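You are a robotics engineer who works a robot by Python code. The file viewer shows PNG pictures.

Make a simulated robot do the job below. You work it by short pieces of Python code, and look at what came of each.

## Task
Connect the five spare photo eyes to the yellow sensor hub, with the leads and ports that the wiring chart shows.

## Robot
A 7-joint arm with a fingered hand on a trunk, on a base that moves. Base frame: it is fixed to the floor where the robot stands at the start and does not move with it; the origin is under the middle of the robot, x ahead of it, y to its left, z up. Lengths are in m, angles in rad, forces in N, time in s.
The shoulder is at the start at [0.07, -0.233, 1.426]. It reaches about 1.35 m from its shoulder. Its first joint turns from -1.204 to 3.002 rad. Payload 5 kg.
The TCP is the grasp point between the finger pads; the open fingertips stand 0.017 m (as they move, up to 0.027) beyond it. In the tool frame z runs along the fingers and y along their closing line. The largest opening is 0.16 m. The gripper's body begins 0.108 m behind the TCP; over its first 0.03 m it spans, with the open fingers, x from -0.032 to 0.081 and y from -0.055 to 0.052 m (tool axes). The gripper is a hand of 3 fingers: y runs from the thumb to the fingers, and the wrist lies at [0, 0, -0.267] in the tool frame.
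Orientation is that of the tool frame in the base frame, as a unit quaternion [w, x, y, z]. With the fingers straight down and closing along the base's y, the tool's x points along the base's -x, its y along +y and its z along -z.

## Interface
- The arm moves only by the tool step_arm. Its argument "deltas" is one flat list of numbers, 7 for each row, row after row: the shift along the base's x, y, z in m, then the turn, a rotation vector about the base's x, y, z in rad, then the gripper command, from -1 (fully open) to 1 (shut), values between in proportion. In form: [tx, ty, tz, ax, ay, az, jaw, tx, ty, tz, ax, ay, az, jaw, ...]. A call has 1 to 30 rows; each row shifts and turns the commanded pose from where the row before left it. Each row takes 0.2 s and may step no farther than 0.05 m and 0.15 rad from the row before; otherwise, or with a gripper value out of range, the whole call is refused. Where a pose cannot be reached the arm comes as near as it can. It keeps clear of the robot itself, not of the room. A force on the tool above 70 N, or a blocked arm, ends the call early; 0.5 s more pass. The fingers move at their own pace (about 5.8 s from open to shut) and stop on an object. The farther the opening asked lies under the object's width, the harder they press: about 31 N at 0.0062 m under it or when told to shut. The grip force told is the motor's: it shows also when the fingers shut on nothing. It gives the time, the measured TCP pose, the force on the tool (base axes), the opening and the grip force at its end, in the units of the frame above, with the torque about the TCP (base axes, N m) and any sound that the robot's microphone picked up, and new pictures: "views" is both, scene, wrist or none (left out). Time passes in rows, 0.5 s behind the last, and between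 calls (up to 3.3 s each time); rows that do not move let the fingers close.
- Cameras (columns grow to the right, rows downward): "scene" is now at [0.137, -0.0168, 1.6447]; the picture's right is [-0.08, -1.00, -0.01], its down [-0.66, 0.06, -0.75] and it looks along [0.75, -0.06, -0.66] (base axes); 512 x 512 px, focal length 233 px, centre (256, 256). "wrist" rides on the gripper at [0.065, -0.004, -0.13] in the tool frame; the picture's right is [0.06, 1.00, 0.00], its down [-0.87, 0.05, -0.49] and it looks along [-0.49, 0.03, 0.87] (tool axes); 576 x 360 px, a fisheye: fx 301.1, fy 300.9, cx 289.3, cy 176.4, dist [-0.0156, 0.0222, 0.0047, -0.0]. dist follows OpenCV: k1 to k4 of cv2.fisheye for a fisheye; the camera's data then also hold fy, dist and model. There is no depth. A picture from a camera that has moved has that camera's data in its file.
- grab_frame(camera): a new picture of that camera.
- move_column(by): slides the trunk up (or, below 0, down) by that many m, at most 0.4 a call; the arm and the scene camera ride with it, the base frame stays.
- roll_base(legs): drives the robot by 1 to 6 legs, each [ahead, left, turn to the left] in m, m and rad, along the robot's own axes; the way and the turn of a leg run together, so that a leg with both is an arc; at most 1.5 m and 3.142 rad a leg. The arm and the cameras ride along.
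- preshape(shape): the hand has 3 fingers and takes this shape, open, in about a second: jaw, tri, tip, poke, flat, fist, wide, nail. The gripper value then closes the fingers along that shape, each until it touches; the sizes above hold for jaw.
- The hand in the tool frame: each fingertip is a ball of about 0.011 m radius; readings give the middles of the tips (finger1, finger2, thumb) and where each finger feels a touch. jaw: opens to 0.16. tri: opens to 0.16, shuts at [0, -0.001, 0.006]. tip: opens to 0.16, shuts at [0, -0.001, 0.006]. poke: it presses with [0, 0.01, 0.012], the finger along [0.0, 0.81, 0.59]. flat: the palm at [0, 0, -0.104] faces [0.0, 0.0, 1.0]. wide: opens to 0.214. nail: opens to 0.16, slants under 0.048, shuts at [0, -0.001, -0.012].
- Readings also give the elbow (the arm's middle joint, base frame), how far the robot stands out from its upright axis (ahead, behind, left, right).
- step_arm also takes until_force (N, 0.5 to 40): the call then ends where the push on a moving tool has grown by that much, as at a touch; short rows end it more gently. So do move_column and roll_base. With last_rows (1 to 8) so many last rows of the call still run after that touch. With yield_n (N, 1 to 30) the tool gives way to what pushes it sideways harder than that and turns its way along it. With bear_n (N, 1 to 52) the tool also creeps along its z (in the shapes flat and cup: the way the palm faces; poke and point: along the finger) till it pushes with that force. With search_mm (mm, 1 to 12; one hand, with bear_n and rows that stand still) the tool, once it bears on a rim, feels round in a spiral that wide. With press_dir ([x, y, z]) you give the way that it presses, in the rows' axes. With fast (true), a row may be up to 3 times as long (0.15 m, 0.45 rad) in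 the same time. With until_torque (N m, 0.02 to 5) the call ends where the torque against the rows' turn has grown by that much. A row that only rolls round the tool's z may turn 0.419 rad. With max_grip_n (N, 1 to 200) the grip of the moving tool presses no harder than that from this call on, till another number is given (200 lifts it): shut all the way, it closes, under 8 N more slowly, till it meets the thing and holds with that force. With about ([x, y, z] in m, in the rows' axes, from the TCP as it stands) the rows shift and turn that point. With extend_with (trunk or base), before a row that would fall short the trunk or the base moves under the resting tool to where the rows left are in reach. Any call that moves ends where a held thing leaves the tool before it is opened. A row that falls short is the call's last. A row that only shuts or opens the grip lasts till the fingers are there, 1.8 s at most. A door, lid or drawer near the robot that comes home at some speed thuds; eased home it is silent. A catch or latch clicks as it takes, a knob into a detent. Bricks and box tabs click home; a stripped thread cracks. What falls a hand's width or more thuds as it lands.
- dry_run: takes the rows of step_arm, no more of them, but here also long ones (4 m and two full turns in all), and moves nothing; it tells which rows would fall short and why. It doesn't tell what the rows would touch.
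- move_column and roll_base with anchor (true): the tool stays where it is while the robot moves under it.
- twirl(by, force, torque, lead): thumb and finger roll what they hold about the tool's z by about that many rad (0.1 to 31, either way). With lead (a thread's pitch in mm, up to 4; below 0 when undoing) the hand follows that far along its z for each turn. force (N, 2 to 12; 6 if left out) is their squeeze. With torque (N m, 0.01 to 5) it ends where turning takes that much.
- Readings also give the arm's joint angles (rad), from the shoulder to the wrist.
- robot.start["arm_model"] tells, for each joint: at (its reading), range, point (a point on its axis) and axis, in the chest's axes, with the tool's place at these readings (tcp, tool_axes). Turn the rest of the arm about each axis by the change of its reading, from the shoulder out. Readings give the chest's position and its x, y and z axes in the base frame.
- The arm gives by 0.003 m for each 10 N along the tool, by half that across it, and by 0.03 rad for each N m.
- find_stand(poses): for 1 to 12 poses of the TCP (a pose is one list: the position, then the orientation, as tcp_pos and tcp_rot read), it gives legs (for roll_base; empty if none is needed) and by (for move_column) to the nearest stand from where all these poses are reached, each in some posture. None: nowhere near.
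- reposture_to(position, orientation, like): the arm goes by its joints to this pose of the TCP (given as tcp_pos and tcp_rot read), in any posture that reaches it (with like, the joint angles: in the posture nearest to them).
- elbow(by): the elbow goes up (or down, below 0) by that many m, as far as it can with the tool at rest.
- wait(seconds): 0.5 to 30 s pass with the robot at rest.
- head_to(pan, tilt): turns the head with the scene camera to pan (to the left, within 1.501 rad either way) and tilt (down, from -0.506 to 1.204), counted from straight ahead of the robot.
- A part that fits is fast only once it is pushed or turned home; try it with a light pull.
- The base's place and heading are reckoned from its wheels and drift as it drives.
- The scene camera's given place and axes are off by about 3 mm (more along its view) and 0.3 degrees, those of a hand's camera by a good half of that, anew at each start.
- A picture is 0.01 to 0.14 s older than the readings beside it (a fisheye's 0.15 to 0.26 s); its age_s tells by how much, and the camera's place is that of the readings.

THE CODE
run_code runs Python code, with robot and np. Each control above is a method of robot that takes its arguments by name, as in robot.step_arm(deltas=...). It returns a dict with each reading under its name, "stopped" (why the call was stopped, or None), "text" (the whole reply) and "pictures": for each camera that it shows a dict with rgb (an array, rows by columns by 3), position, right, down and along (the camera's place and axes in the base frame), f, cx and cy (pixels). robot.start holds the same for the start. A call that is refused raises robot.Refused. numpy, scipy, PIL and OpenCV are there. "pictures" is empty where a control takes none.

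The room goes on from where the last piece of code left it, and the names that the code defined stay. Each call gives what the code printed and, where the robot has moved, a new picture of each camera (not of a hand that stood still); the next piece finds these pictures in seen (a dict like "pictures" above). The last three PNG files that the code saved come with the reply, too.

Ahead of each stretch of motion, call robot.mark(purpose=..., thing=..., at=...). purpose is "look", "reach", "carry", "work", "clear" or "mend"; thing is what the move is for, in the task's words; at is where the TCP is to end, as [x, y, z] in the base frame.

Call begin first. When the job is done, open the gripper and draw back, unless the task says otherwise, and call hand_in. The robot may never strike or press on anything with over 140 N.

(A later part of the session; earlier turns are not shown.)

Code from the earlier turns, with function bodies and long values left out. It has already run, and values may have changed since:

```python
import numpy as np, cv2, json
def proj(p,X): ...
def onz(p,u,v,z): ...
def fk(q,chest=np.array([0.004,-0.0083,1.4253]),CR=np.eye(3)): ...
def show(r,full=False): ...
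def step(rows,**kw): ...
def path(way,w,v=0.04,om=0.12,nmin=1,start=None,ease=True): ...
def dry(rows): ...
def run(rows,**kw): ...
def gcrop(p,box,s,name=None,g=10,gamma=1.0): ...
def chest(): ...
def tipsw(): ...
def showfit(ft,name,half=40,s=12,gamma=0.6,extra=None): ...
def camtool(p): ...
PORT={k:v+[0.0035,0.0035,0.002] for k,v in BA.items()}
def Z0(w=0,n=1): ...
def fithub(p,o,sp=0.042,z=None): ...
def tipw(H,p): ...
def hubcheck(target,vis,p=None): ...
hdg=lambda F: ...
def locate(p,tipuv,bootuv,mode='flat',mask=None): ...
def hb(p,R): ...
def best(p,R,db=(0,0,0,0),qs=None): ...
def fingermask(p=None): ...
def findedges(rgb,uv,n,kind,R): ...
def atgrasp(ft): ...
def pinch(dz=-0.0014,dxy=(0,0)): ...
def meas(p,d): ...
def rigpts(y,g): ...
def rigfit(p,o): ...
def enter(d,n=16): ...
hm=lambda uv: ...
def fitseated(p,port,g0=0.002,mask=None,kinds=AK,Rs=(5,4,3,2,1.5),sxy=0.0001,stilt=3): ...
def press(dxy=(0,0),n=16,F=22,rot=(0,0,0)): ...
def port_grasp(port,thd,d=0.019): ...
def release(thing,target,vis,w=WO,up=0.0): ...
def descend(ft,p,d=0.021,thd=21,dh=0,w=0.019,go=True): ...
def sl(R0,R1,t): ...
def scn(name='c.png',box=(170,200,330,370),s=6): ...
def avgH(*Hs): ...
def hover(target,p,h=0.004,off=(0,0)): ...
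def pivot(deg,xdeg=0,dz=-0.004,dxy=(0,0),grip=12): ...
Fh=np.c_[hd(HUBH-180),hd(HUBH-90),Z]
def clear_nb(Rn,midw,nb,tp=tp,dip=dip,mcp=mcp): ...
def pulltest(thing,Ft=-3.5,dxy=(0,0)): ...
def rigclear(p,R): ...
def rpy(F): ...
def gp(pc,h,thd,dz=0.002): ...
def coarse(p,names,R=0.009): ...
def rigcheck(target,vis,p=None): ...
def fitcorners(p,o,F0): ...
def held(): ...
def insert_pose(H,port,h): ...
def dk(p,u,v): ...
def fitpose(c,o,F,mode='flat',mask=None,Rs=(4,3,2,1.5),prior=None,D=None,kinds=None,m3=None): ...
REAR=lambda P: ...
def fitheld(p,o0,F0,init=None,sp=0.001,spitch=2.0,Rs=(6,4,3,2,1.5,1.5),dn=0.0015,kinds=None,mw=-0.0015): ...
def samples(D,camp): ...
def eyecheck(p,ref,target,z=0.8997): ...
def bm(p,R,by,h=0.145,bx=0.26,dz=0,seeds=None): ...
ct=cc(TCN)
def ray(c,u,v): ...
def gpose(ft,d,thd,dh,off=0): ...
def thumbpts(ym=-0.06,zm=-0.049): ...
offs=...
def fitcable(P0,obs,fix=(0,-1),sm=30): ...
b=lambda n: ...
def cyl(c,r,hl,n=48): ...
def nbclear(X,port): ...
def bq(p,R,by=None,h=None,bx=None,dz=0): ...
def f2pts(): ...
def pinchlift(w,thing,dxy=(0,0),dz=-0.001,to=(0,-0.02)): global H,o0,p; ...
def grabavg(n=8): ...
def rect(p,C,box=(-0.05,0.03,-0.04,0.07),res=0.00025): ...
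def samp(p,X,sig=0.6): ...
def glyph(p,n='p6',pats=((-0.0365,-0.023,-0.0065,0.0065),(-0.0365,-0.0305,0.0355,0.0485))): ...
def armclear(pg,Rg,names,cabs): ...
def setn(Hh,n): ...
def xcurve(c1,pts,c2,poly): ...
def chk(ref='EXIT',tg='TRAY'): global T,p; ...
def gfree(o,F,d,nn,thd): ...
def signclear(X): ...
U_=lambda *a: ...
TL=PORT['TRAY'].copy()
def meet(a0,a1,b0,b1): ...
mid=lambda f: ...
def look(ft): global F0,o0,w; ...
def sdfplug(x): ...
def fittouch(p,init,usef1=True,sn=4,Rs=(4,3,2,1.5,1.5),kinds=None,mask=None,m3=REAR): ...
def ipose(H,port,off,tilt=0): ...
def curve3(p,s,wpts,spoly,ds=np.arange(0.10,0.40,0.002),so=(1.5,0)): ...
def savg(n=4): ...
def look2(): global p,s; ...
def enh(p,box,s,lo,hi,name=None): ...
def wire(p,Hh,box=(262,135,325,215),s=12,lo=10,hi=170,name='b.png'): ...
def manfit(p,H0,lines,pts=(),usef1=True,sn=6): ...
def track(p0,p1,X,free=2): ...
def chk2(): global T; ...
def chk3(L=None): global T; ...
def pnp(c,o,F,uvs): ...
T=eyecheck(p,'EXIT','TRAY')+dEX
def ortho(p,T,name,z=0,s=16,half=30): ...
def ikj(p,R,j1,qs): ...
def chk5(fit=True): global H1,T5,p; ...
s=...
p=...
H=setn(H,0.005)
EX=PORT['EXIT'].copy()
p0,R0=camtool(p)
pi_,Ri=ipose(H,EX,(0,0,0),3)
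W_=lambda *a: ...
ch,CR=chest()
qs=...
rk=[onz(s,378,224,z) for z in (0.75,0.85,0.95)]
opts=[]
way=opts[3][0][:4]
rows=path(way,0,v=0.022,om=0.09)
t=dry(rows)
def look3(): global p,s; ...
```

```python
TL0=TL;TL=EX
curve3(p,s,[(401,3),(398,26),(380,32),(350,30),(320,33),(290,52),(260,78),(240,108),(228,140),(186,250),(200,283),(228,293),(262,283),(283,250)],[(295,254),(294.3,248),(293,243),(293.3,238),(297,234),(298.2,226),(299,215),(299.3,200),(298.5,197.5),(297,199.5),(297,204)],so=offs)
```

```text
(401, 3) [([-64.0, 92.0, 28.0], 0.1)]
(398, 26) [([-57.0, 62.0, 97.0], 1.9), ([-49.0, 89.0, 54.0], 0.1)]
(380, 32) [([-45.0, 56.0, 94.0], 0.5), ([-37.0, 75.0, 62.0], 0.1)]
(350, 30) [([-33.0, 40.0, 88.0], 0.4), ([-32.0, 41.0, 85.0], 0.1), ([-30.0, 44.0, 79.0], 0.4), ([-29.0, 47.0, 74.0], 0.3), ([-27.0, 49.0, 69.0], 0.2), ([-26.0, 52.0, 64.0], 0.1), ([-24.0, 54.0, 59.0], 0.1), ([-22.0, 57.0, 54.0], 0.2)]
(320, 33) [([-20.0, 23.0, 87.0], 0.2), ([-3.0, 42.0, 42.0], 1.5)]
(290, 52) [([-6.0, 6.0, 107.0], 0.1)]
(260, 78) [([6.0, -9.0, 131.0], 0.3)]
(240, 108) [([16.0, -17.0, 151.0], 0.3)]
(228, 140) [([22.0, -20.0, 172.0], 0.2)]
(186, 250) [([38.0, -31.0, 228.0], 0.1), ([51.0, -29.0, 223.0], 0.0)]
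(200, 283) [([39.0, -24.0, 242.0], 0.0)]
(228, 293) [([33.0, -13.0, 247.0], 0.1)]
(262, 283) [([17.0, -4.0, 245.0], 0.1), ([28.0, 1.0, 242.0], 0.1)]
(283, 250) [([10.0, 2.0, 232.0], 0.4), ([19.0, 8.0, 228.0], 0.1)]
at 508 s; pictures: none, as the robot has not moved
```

```python
way=[(W_(-12,-8,110),Ri),(W_(-24,-14,65),Ri),(W_(-20,-10,36),Ri)]
rows=path(way,0,v=0.018,om=0.09,start=camtool(p));t=dry(rows);print(t)
if 'every row' in t:
    r=run(np.r_[rows,Z0()]);show(r);look3()
    H1=fittouch(p,(H['o'],H['F']),usef1=False,sn=10,Rs=(3,2,1.5,1.5));showfit(H1,'a.png');print(H['o']+H['F']@[0.012,0,0])
```

```text
every row is in reach
fingertips at the last pose, as now bent (base frame): [[0.849, -0.675, 0.956], [0.87, -0.648, 0.967], [0.867, -0.683, 0.961]]
t: 510.6; stopped: None; tcp_pos: [0.8596, -0.6688, 0.9656]; tcp_rot: [0.21, -0.157, 0.962, 0.082]; wrist_force: [0.5, 0.3, -0.6]; moment: [0.01, -0.01, 0.01]; width: 0.0052; finger_force: 14.4; joint angles: [1.171, 1.616, -1.901, 1.005, -0.545, 0.695, -0.457]; elbow: [0.4523, -0.4434, 1.515]; fingertips: [[0.0153, -0.0009, 0.0027], [-0.0147, 0.0193, 0.0074], [-0.0004, -0.0137, 0.0042]]; touch: [None, [-0.0129, 0.0113, 0.0055], [-0.0024, -0.0059, 0.0055]]; joints allow a turn about the tool's z of: [3.491, -2.443]
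rms 0.5 51 prior [ 0.3  0.  -0.5  0.   0. ] theta 25.8 tip [ 0.4  2.7 32.4]
 tips [[-8.3, -10.9, 24.2], [-16.7, 17.2, 2.5], [-14.1, -18.6, 6.3]] touch [[-17.8, 8.9, 2.5], [-13.6, -10.5, 6.3]]
[ 0.0014 -0.0003  0.0315]
at 511 s; pictures: scene, wrist, b.png, c.png, a.png
```

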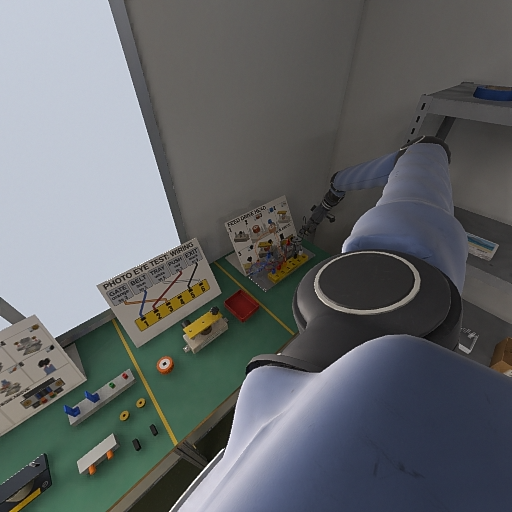

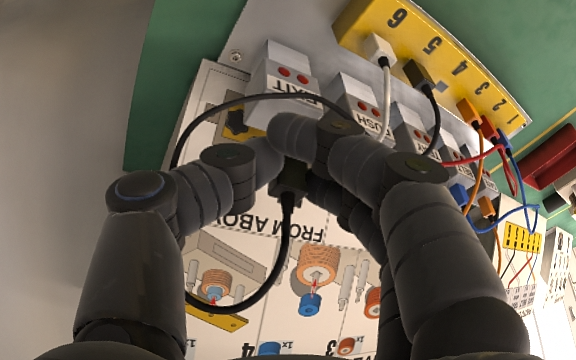

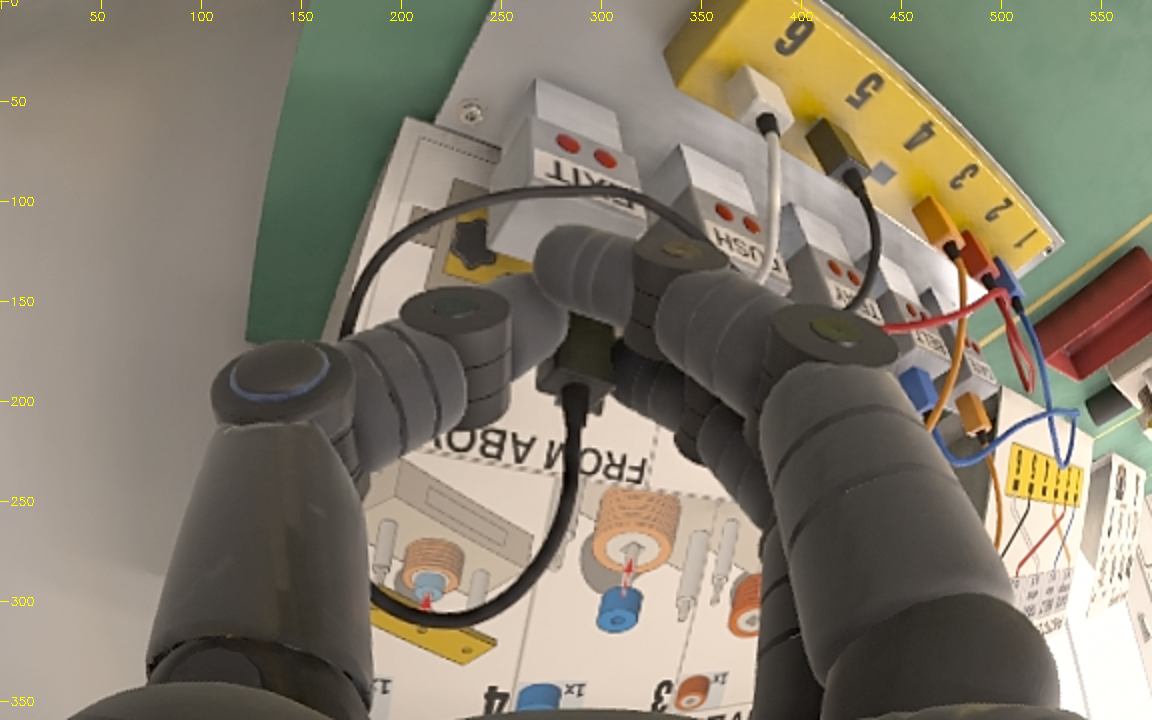

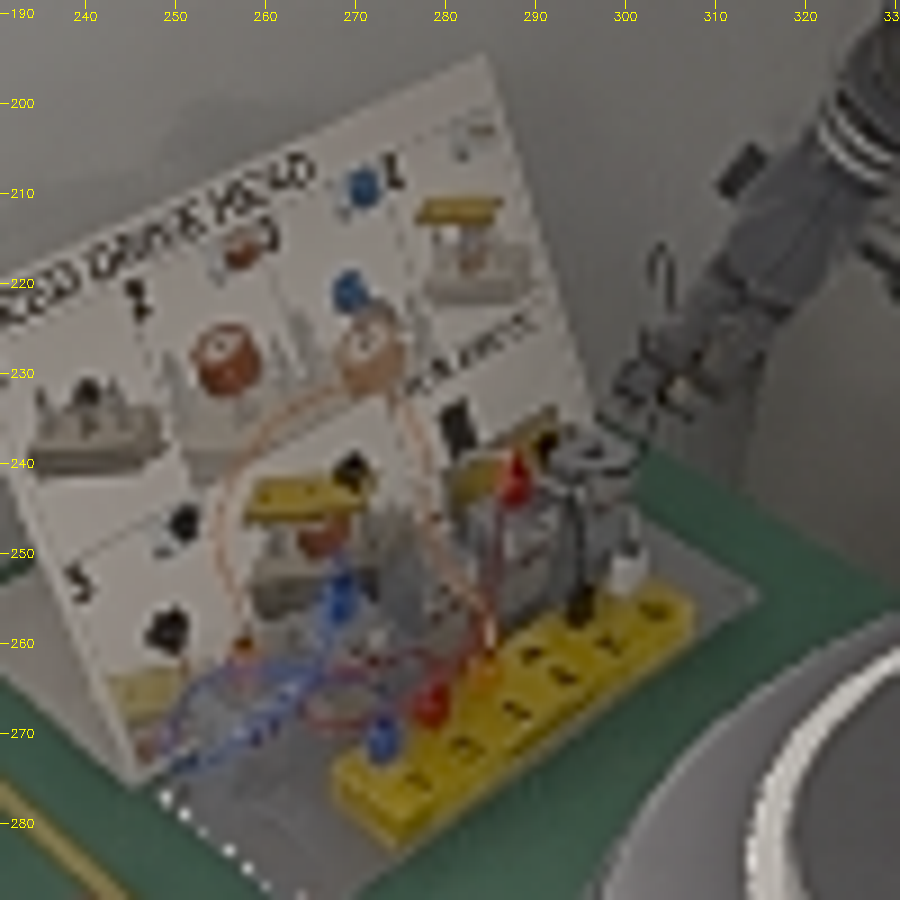

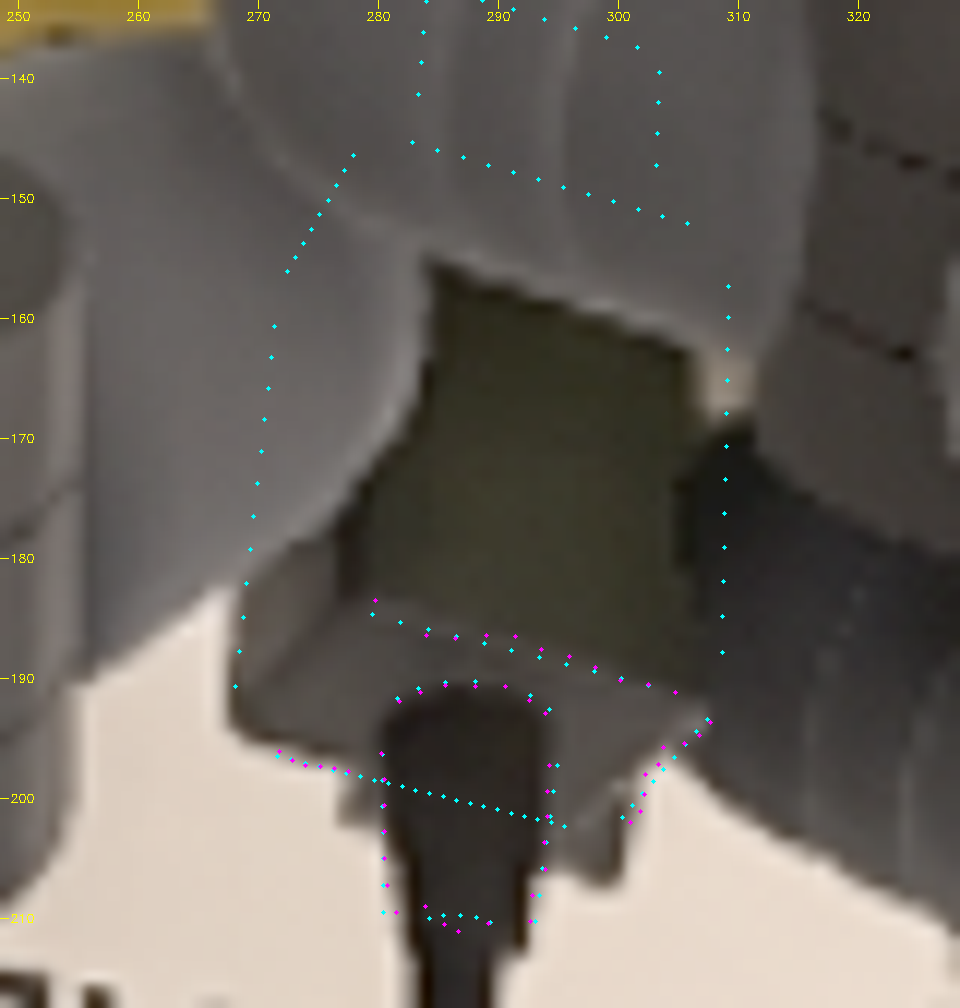

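```python
H=dict(o=H['o']-0.00045*ct['right']-0.0003*ct['down'],F=H['F']);wire(p,H,name='b.png')
E1=glyph(p,'EXIT');print(E1-EX);EX=np.r_[E1[:2],0.8997];TL=EX
curve3(p,s,[(350,115),(325,99),(300,94),(260,96),(220,107),(190,128),(174,160)],[(294.5,244),(291.5,239.5),(294,240.5),(298,241),(301,239.5),(302.5,236),(304,230),(305,222)],so=offs,ds=np.arange(0.13,0.26,0.002))
ortho(p,EX,'a.png',half=36,s=13);print((1e3*(tipw(H,p)[0]-EX)@Fh).round(1))
for n in ('p6','p5','p3'): print(n,end=' ');f=fitseated(p,PORT[n]+E1-PORT['EXIT'],0,Rs=(3,2,1.5))
```

```text
glyph shift [-1.08 -0.09 -0.94] 0.013
[-0.0011 -0.0001 -0.0008]
(350, 115) [([-46.0, 18.0, 30.0], 0.1), ([-25.0, 43.0, -3.0], 0.2)]
(325, 99) [([-41.0, 6.0, 16.0], 0.7), ([-18.0, 28.0, -19.0], 0.8)]
(300, 94) [([-31.0, -5.0, 7.0], 0.2), ([-5.0, 15.0, -32.0], 0.2)]
(260, 96) [([-19.0, -27.0, 8.0], 0.1), ([10.0, -13.0, -30.0], 0.0)]
(220, 107) [([-8.0, -48.0, 16.0], 0.1)]
(190, 128) [([-1.0, -63.0, 34.0], 0.1)]
(174, 160) [([4.0, -67.0, 55.0], 0.0)]
[-17.9  -9.8  35. ]
p6 gap mm 0.8 pinch off xy [ 0.4 -1.9] roll,pitch,yaw [ 1.2 -1.6  5.1] rms 0.27 95
p5 gap mm 2.3 pinch off xy [0.1 1. ] roll,pitch,yaw [-0.9 -0.2 -2.5] rms 0.32 96
p3 gap mm 0.5 pinch off xy [ 0.  -0.8] roll,pitch,yaw [-1.3 -0.   2.2] rms 0.5 88
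at 511 s; pictures: b.png, a.png
```

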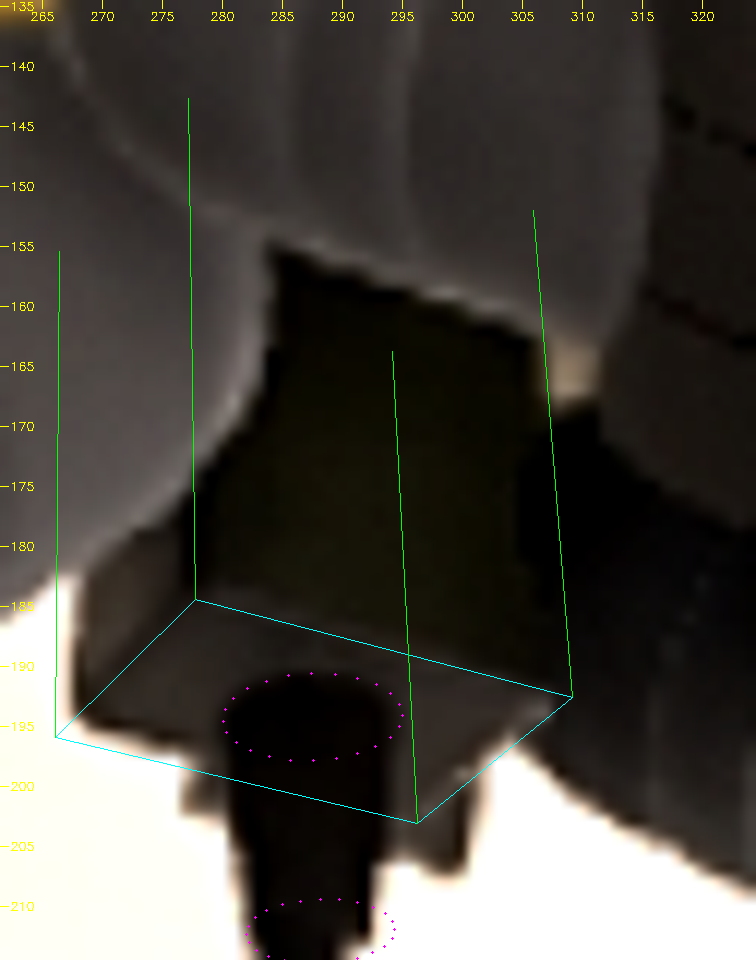

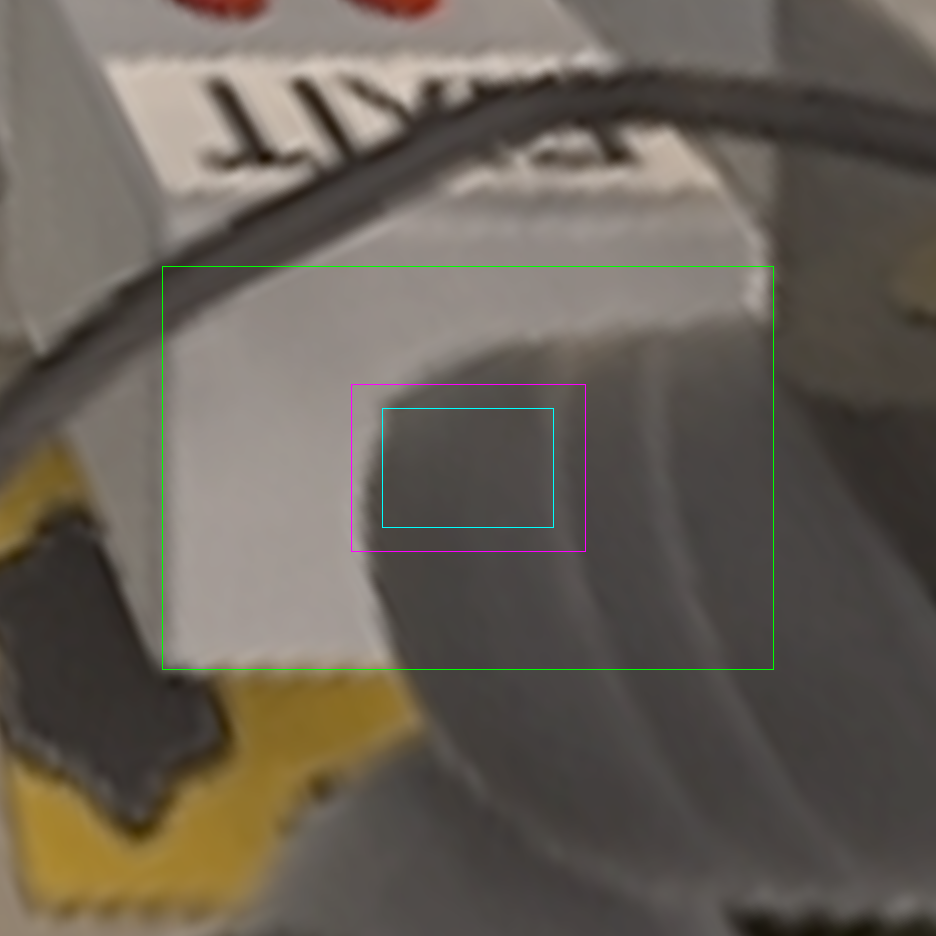

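```python
EX=EX+Fh@[-0.00135,-0.00015,0];pref=p;Tref=EX.copy()
pi_,Ri=ipose(H,EX,(0,0,0),3)
way=[(W_(-19,-12,17),Ri),(W_(-10,-6,7),Ri),(W_(0,0,4.5),Ri)]
rows=path(way,0,v=0.007,om=0.06,start=camtool(p));r=run(np.r_[rows,Z0()],until_force=8);show(r)
LAB4=np.array([[-17.5,y,z] for y in np.arange(-26,26,0.9) for z in np.arange(-32,-9,1.2)]+[[-17.5,75+y,z] for y in np.arange(-26,14,1.2) for z in np.arange(-32,-9,1.2)])@Fh.T/1e3
def chkE():
    global p,H1
    p=grabavg(4);chk3(LAB4);gcrop(p,(160,20,440,300),4,'c.png',g=20,gamma=0.7);ortho(p,T,'a.png',half=36,s=13);wire(p,H,name='b.png')
    H1=fittouch(p,(H['o'],H['F']),usef1=False,sn=10,Rs=(2,1.5,1.5));t_,F_=tipw(H1,p);print('H1 tip',(1e3*(t_-T)@Fh).round(1),(Fh.T@F_).round(2).tolist())
chkE()
```

```text
t: 513.0; stopped: None; tcp_pos: [0.878, -0.6632, 0.9334]; tcp_rot: [0.207, -0.156, 0.962, 0.08]; wrist_force: [-0.7, -0.8, -0.5]; moment: [0.01, 0.0, -0.01]; width: 0.0052; finger_force: 14.3; joint angles: [1.131, 1.559, -1.93, 0.967, -0.463, 0.703, -0.393]; elbow: [0.4826, -0.4369, 1.5011]; fingertips: [[0.0153, -0.0009, 0.0027], [-0.0147, 0.0193, 0.0074], [-0.0004, -0.0137, 0.0042]]; touch: [None, [-0.0123, 0.0118, 0.0049], [-0.0022, -0.0063, 0.0045]]; joints allow a turn about the tool's z of: [3.316, -2.618]
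d [ 1.2 -0.5  1.6] 0.46 tip-port [ 0.1 -1.1  4.1] axis [-0.05 -0.   -1.  ] fingers [[-21.4, -14.1, 23.2], [-3.6, 16.1, 33.4], [-2.3, -19.5, 27.3]]
rms 0.39 53 prior [-0.1  0.3 -0.2  0.   0. ] theta 29.4 tip [ 2.4 -0.6 31.5]
 tips [[-6.8, -11.5, 22.7], [-18.5, 17.9, 4.5], [-12.4, -17.7, 4.2]] touch [[-19.0, 9.7, 4.5], [-13.5, -10.3, 5.6]]
H1 tip [-0.7 -1.3  3.9] [[-0.08, -0.04, -1.0], [0.0, 1.0, -0.04], [-1.0, 0.0, 0.08]]
at 513 s; pictures: scene, wrist, c.png, a.png, b.png
```

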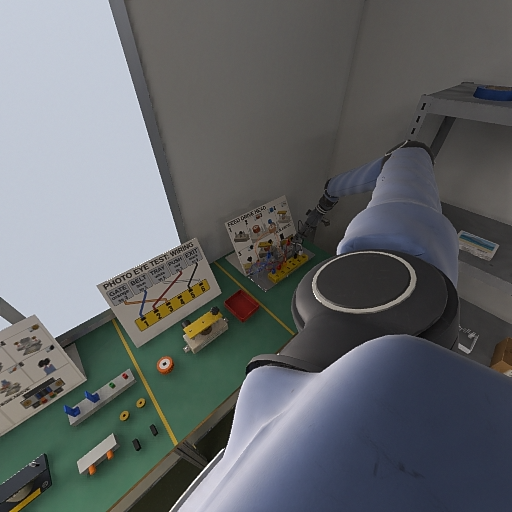

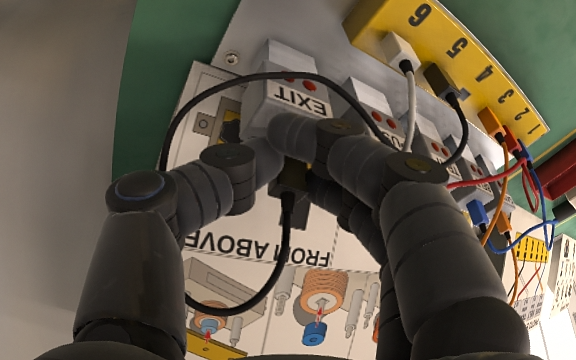

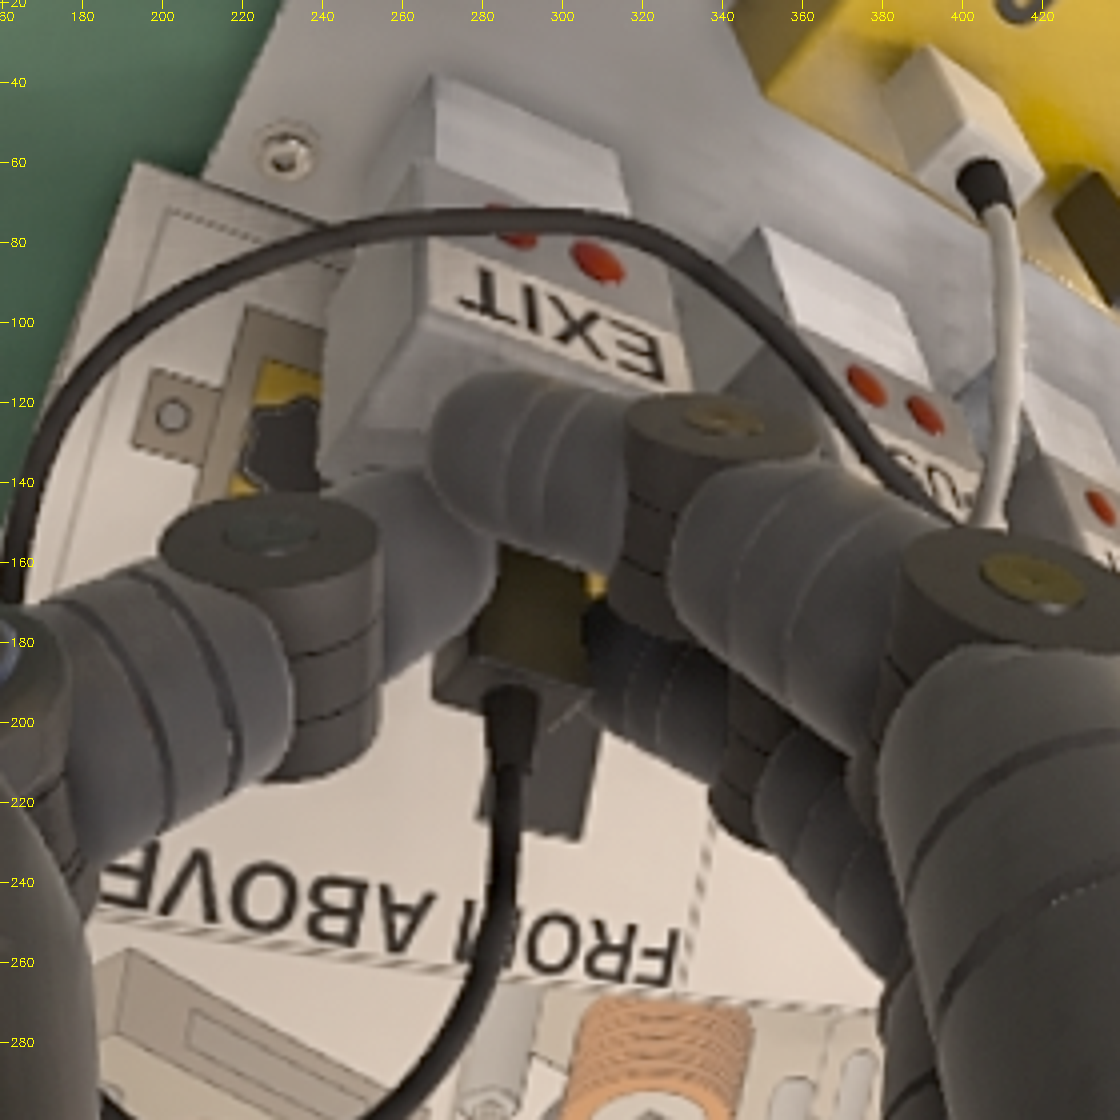

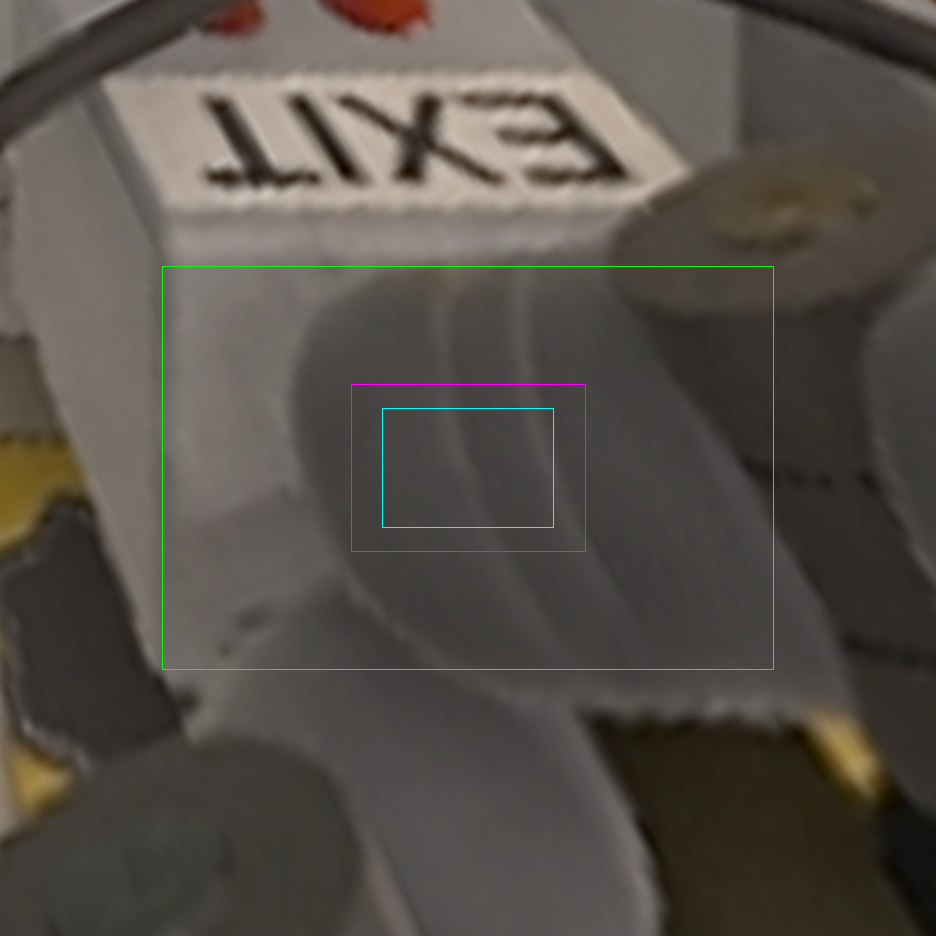

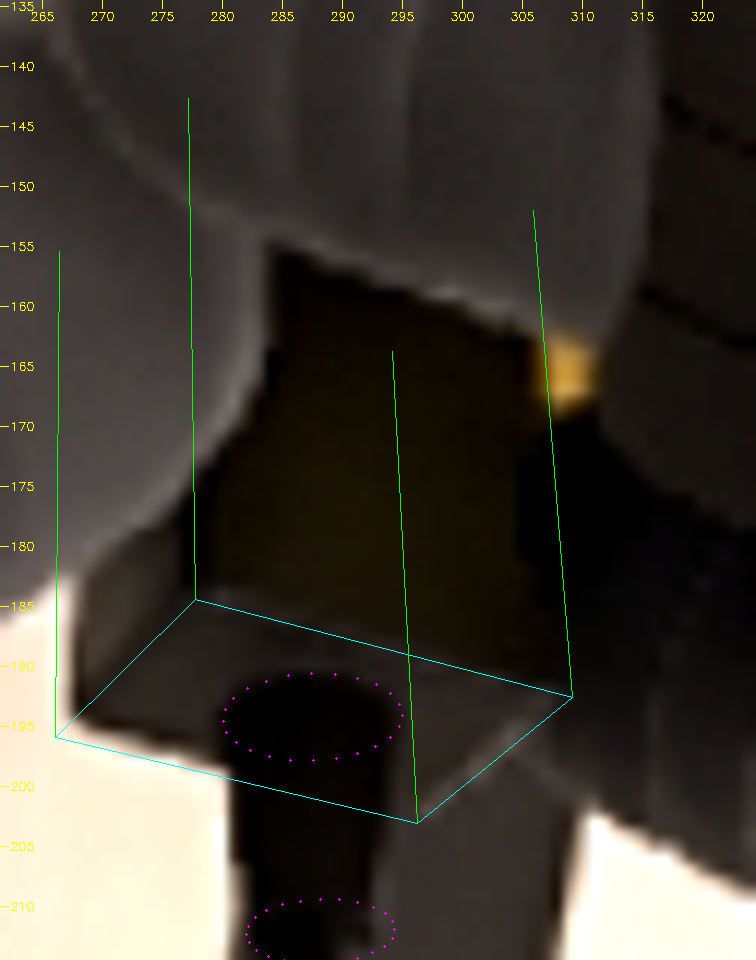

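```python
H=avgH(H,H1);pref=p;Tref=T+Fh@[-0.0002,0,0]
LAB4=np.array([[-17.5,y,z] for y in np.arange(-26,20,0.7) for z in np.arange(-16,-2,0.9)])@Fh.T/1e3
d=tipw(H,p)[0]-Tref;print(d)
robot.mark(purpose='work',thing='black lead, plug into the EXIT eye',at=ipose(H,Tref,(0,0,-12),3)[0].tolist())
enter(d,n=14);chkE()
```

```text
[-0.0003 -0.0012  0.004 ]
t: 515.0; stopped: stopped in row 7: the force on the tool changed by as much as was asked; the commanded pose now lies on the row's line, as far along as the tool got; tcp_pos: [0.878, -0.661, 0.9299]; tcp_rot: [0.207, -0.156, 0.962, 0.08]; wrist_force: [-0.5, -0.9, 0.7]; moment: [0.02, -0.04, -0.01]; width: 0.0043; finger_force: 18.5; joint angles: [1.119, 1.557, -1.932, 0.97, -0.442, 0.702, -0.379]; elbow: [0.4823, -0.4384, 1.4993]; fingertips: [[0.0158, -0.0011, 0.0021], [-0.0147, 0.0193, 0.0074], [-0.0005, -0.0137, 0.0046]]; touch: [None, [-0.0121, 0.0105, 0.0064], [-0.0023, -0.0045, 0.0051]]; joints allow a turn about the tool's z of: [3.316, -2.618]; stopped in row 7: the force on the tool changed by as much as was asked; the commanded pose now lies on the row's line, as far along as the tool got
d [ 0.   0.4 -0.7] 0.86 tip-port [-1.1  0.4 -0.3] axis [-0.07  0.   -1.  ] fingers [[-22.0, -12.8, 20.6], [-3.6, 17.8, 30.6], [-2.1, -17.6, 24.2]]
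rms 0.37 53 prior [-0.2  0.4 -0.2  0.   0. ] theta 28.6 tip [ 2.   0.6 31.6]
 tips [[-7.3, -12.3, 23.3], [-17.8, 17.6, 4.0], [-12.5, -18.1, 4.0]] touch [[-17.2, 8.4, 3.2], [-13.2, -8.9, 5.9]]
H1 tip [-1.7  1.6 -0.3] [[-0.08, -0.05, -1.0], [0.03, 1.0, -0.06], [-1.0, 0.03, 0.08]]
at 515 s; pictures: scene, wrist, c.png, a.png, b.png
```

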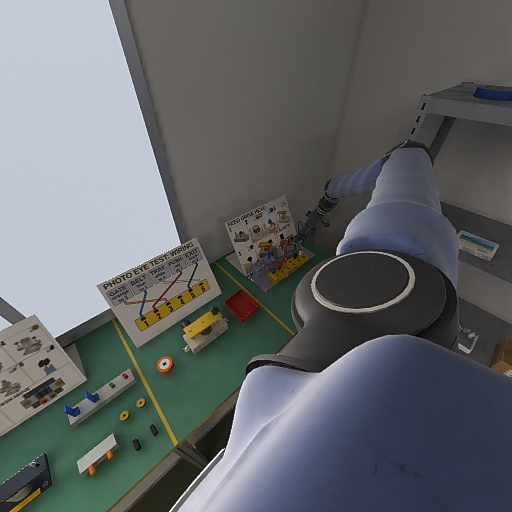

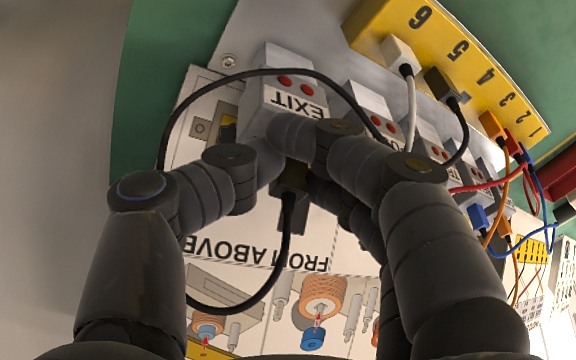

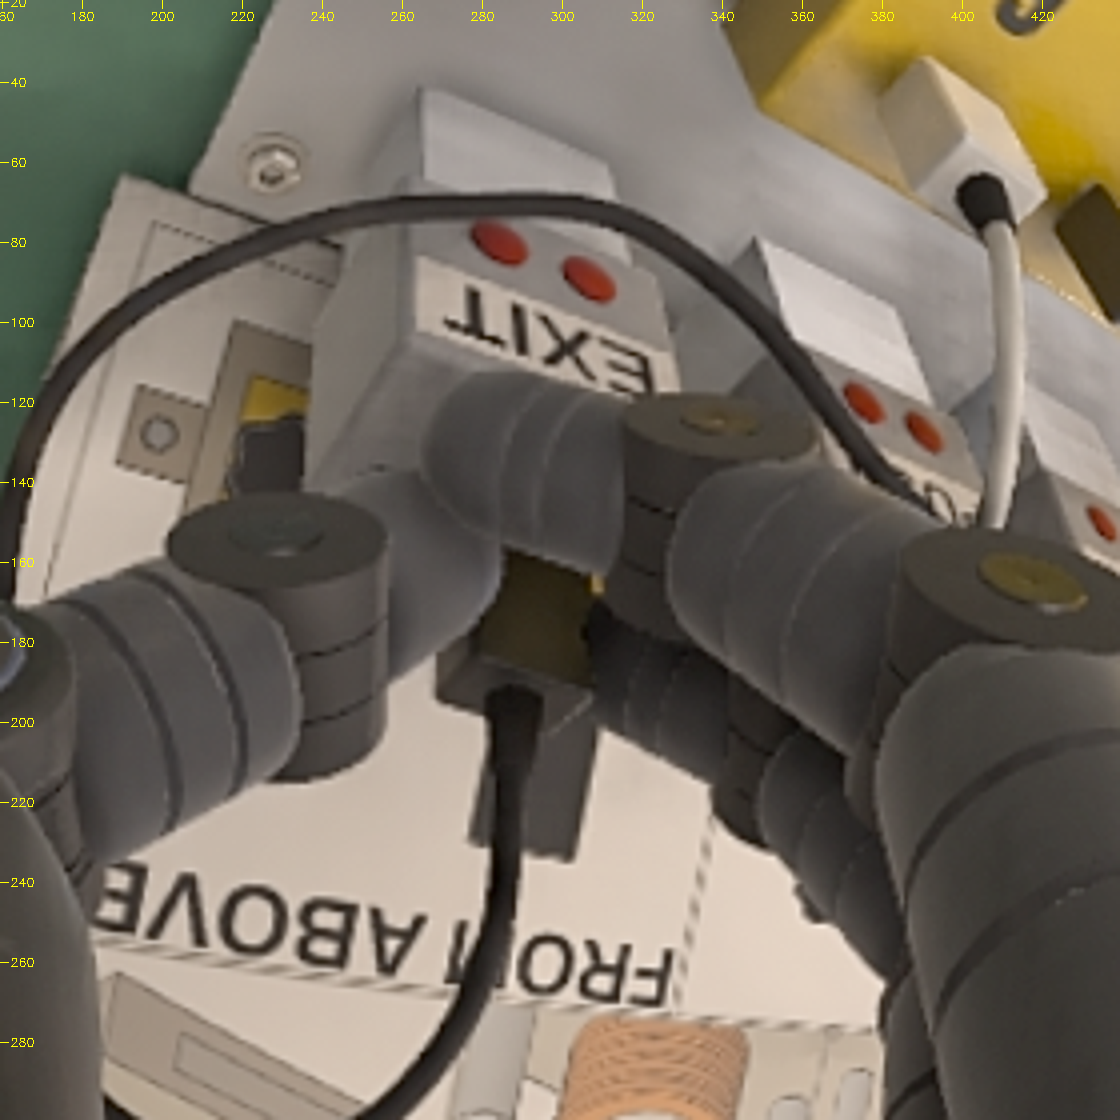

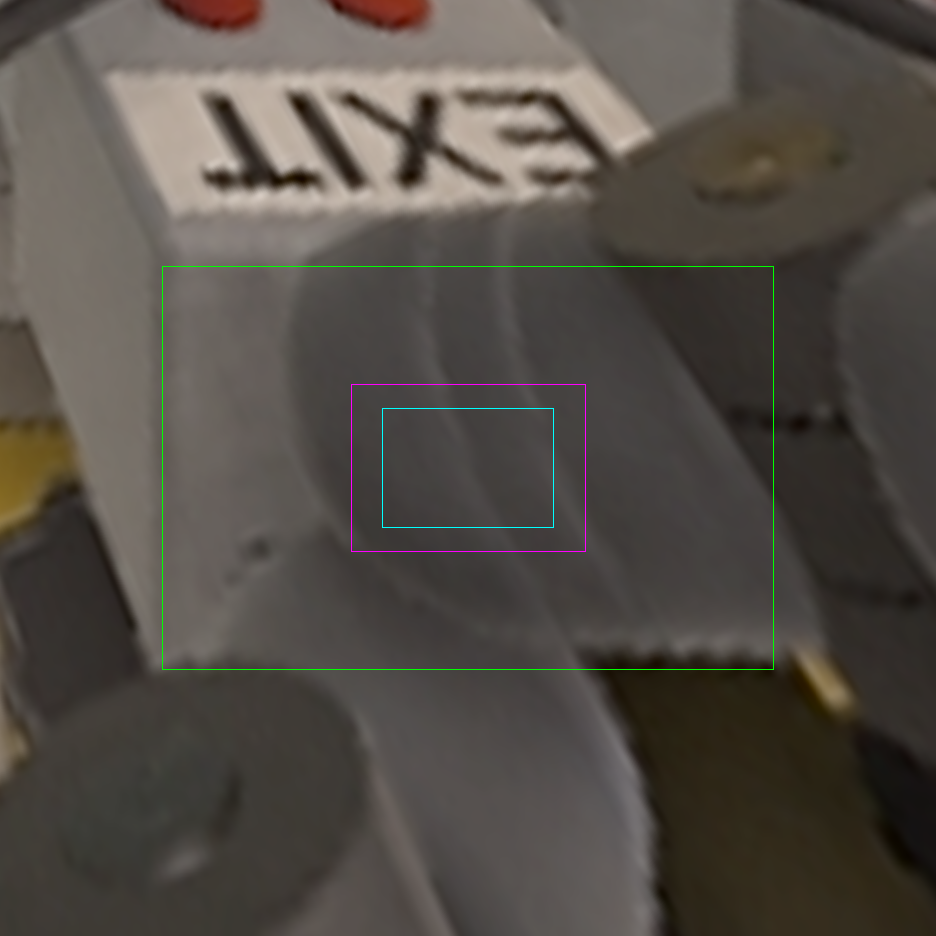

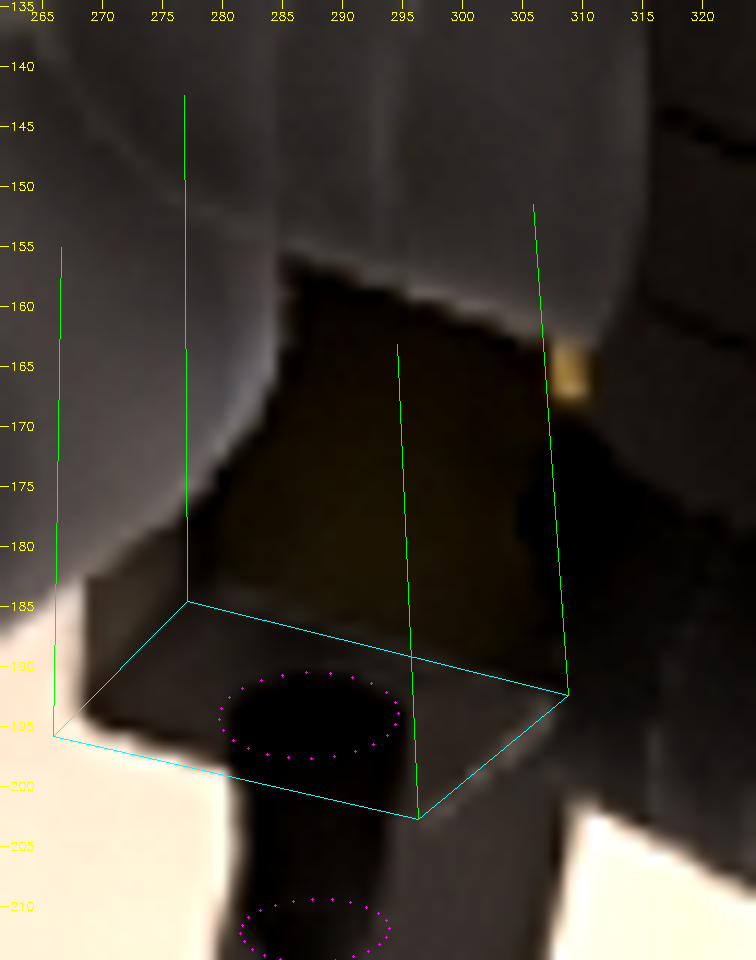

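```python
H=avgH(H,H1)
r=step([[*(Fh@[0.0008,-0.0004,0.0001]),0,0,0,1]]*2+[[0,0,-0.001,0,0,0,1]]*10,until_force=5);show(r)
LAB4=np.array([[-17.5,y,z] for y in np.arange(-26,14,0.7) for z in np.arange(-16,-6,0.8)])@Fh.T/1e3
chkE()
```

```text
t: 516.8; stopped: stopped in row 6: the force on the tool changed by as much as was asked; the commanded pose now lies on the row's line, as far along as the tool got; tcp_pos: [0.8795, -0.6628, 0.9291]; tcp_rot: [0.207, -0.156, 0.962, 0.08]; wrist_force: [-0.2, -0.1, 0.5]; moment: [0.02, 0.05, -0.04]; width: 0.0045; finger_force: 30.7; joint angles: [1.115, 1.552, -1.93, 0.962, -0.442, 0.707, -0.379]; elbow: [0.484, -0.4384, 1.499]; fingertips: [[0.0152, -0.0024, 0.002], [-0.0147, 0.0193, 0.0074], [0.0003, -0.012, 0.0034]]; touch: [None, [-0.0124, 0.0123, 0.0068], [-0.0011, -0.0052, 0.0037]]; joints allow a turn about the tool's z of: [3.316, -2.618]; stopped in row 6: the force on the tool changed by as much as was asked; the commanded pose now lies on the row's line, as far along as the tool got
d [-1.4  0.4  0.3] 0.98 tip-port [ 1.4  0.6 -1.9] axis [-0.07  0.01 -1.  ] fingers [[-17.8, -15.2, 19.1], [-0.5, 16.4, 28.8], [-0.8, -18.1, 23.3]]
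rms 0.43 52 prior [-0.3  0.5 -0.2  0.   0. ] theta 29.8 tip [ 2.6  1.1 30.9]
 tips [[-6.7, -14.0, 21.4], [-17.5, 17.2, 4.0], [-12.6, -17.4, 4.9]] touch [[-16.7, 9.9, 3.3], [-13.2, -10.6, 6.5]]
H1 tip [ 0.2  1.1 -1.3] [[-0.1, -0.03, -0.99], [0.02, 1.0, -0.03], [-1.0, 0.02, 0.1]]
at 517 s; pictures: scene, wrist, c.png, a.png, b.png
```

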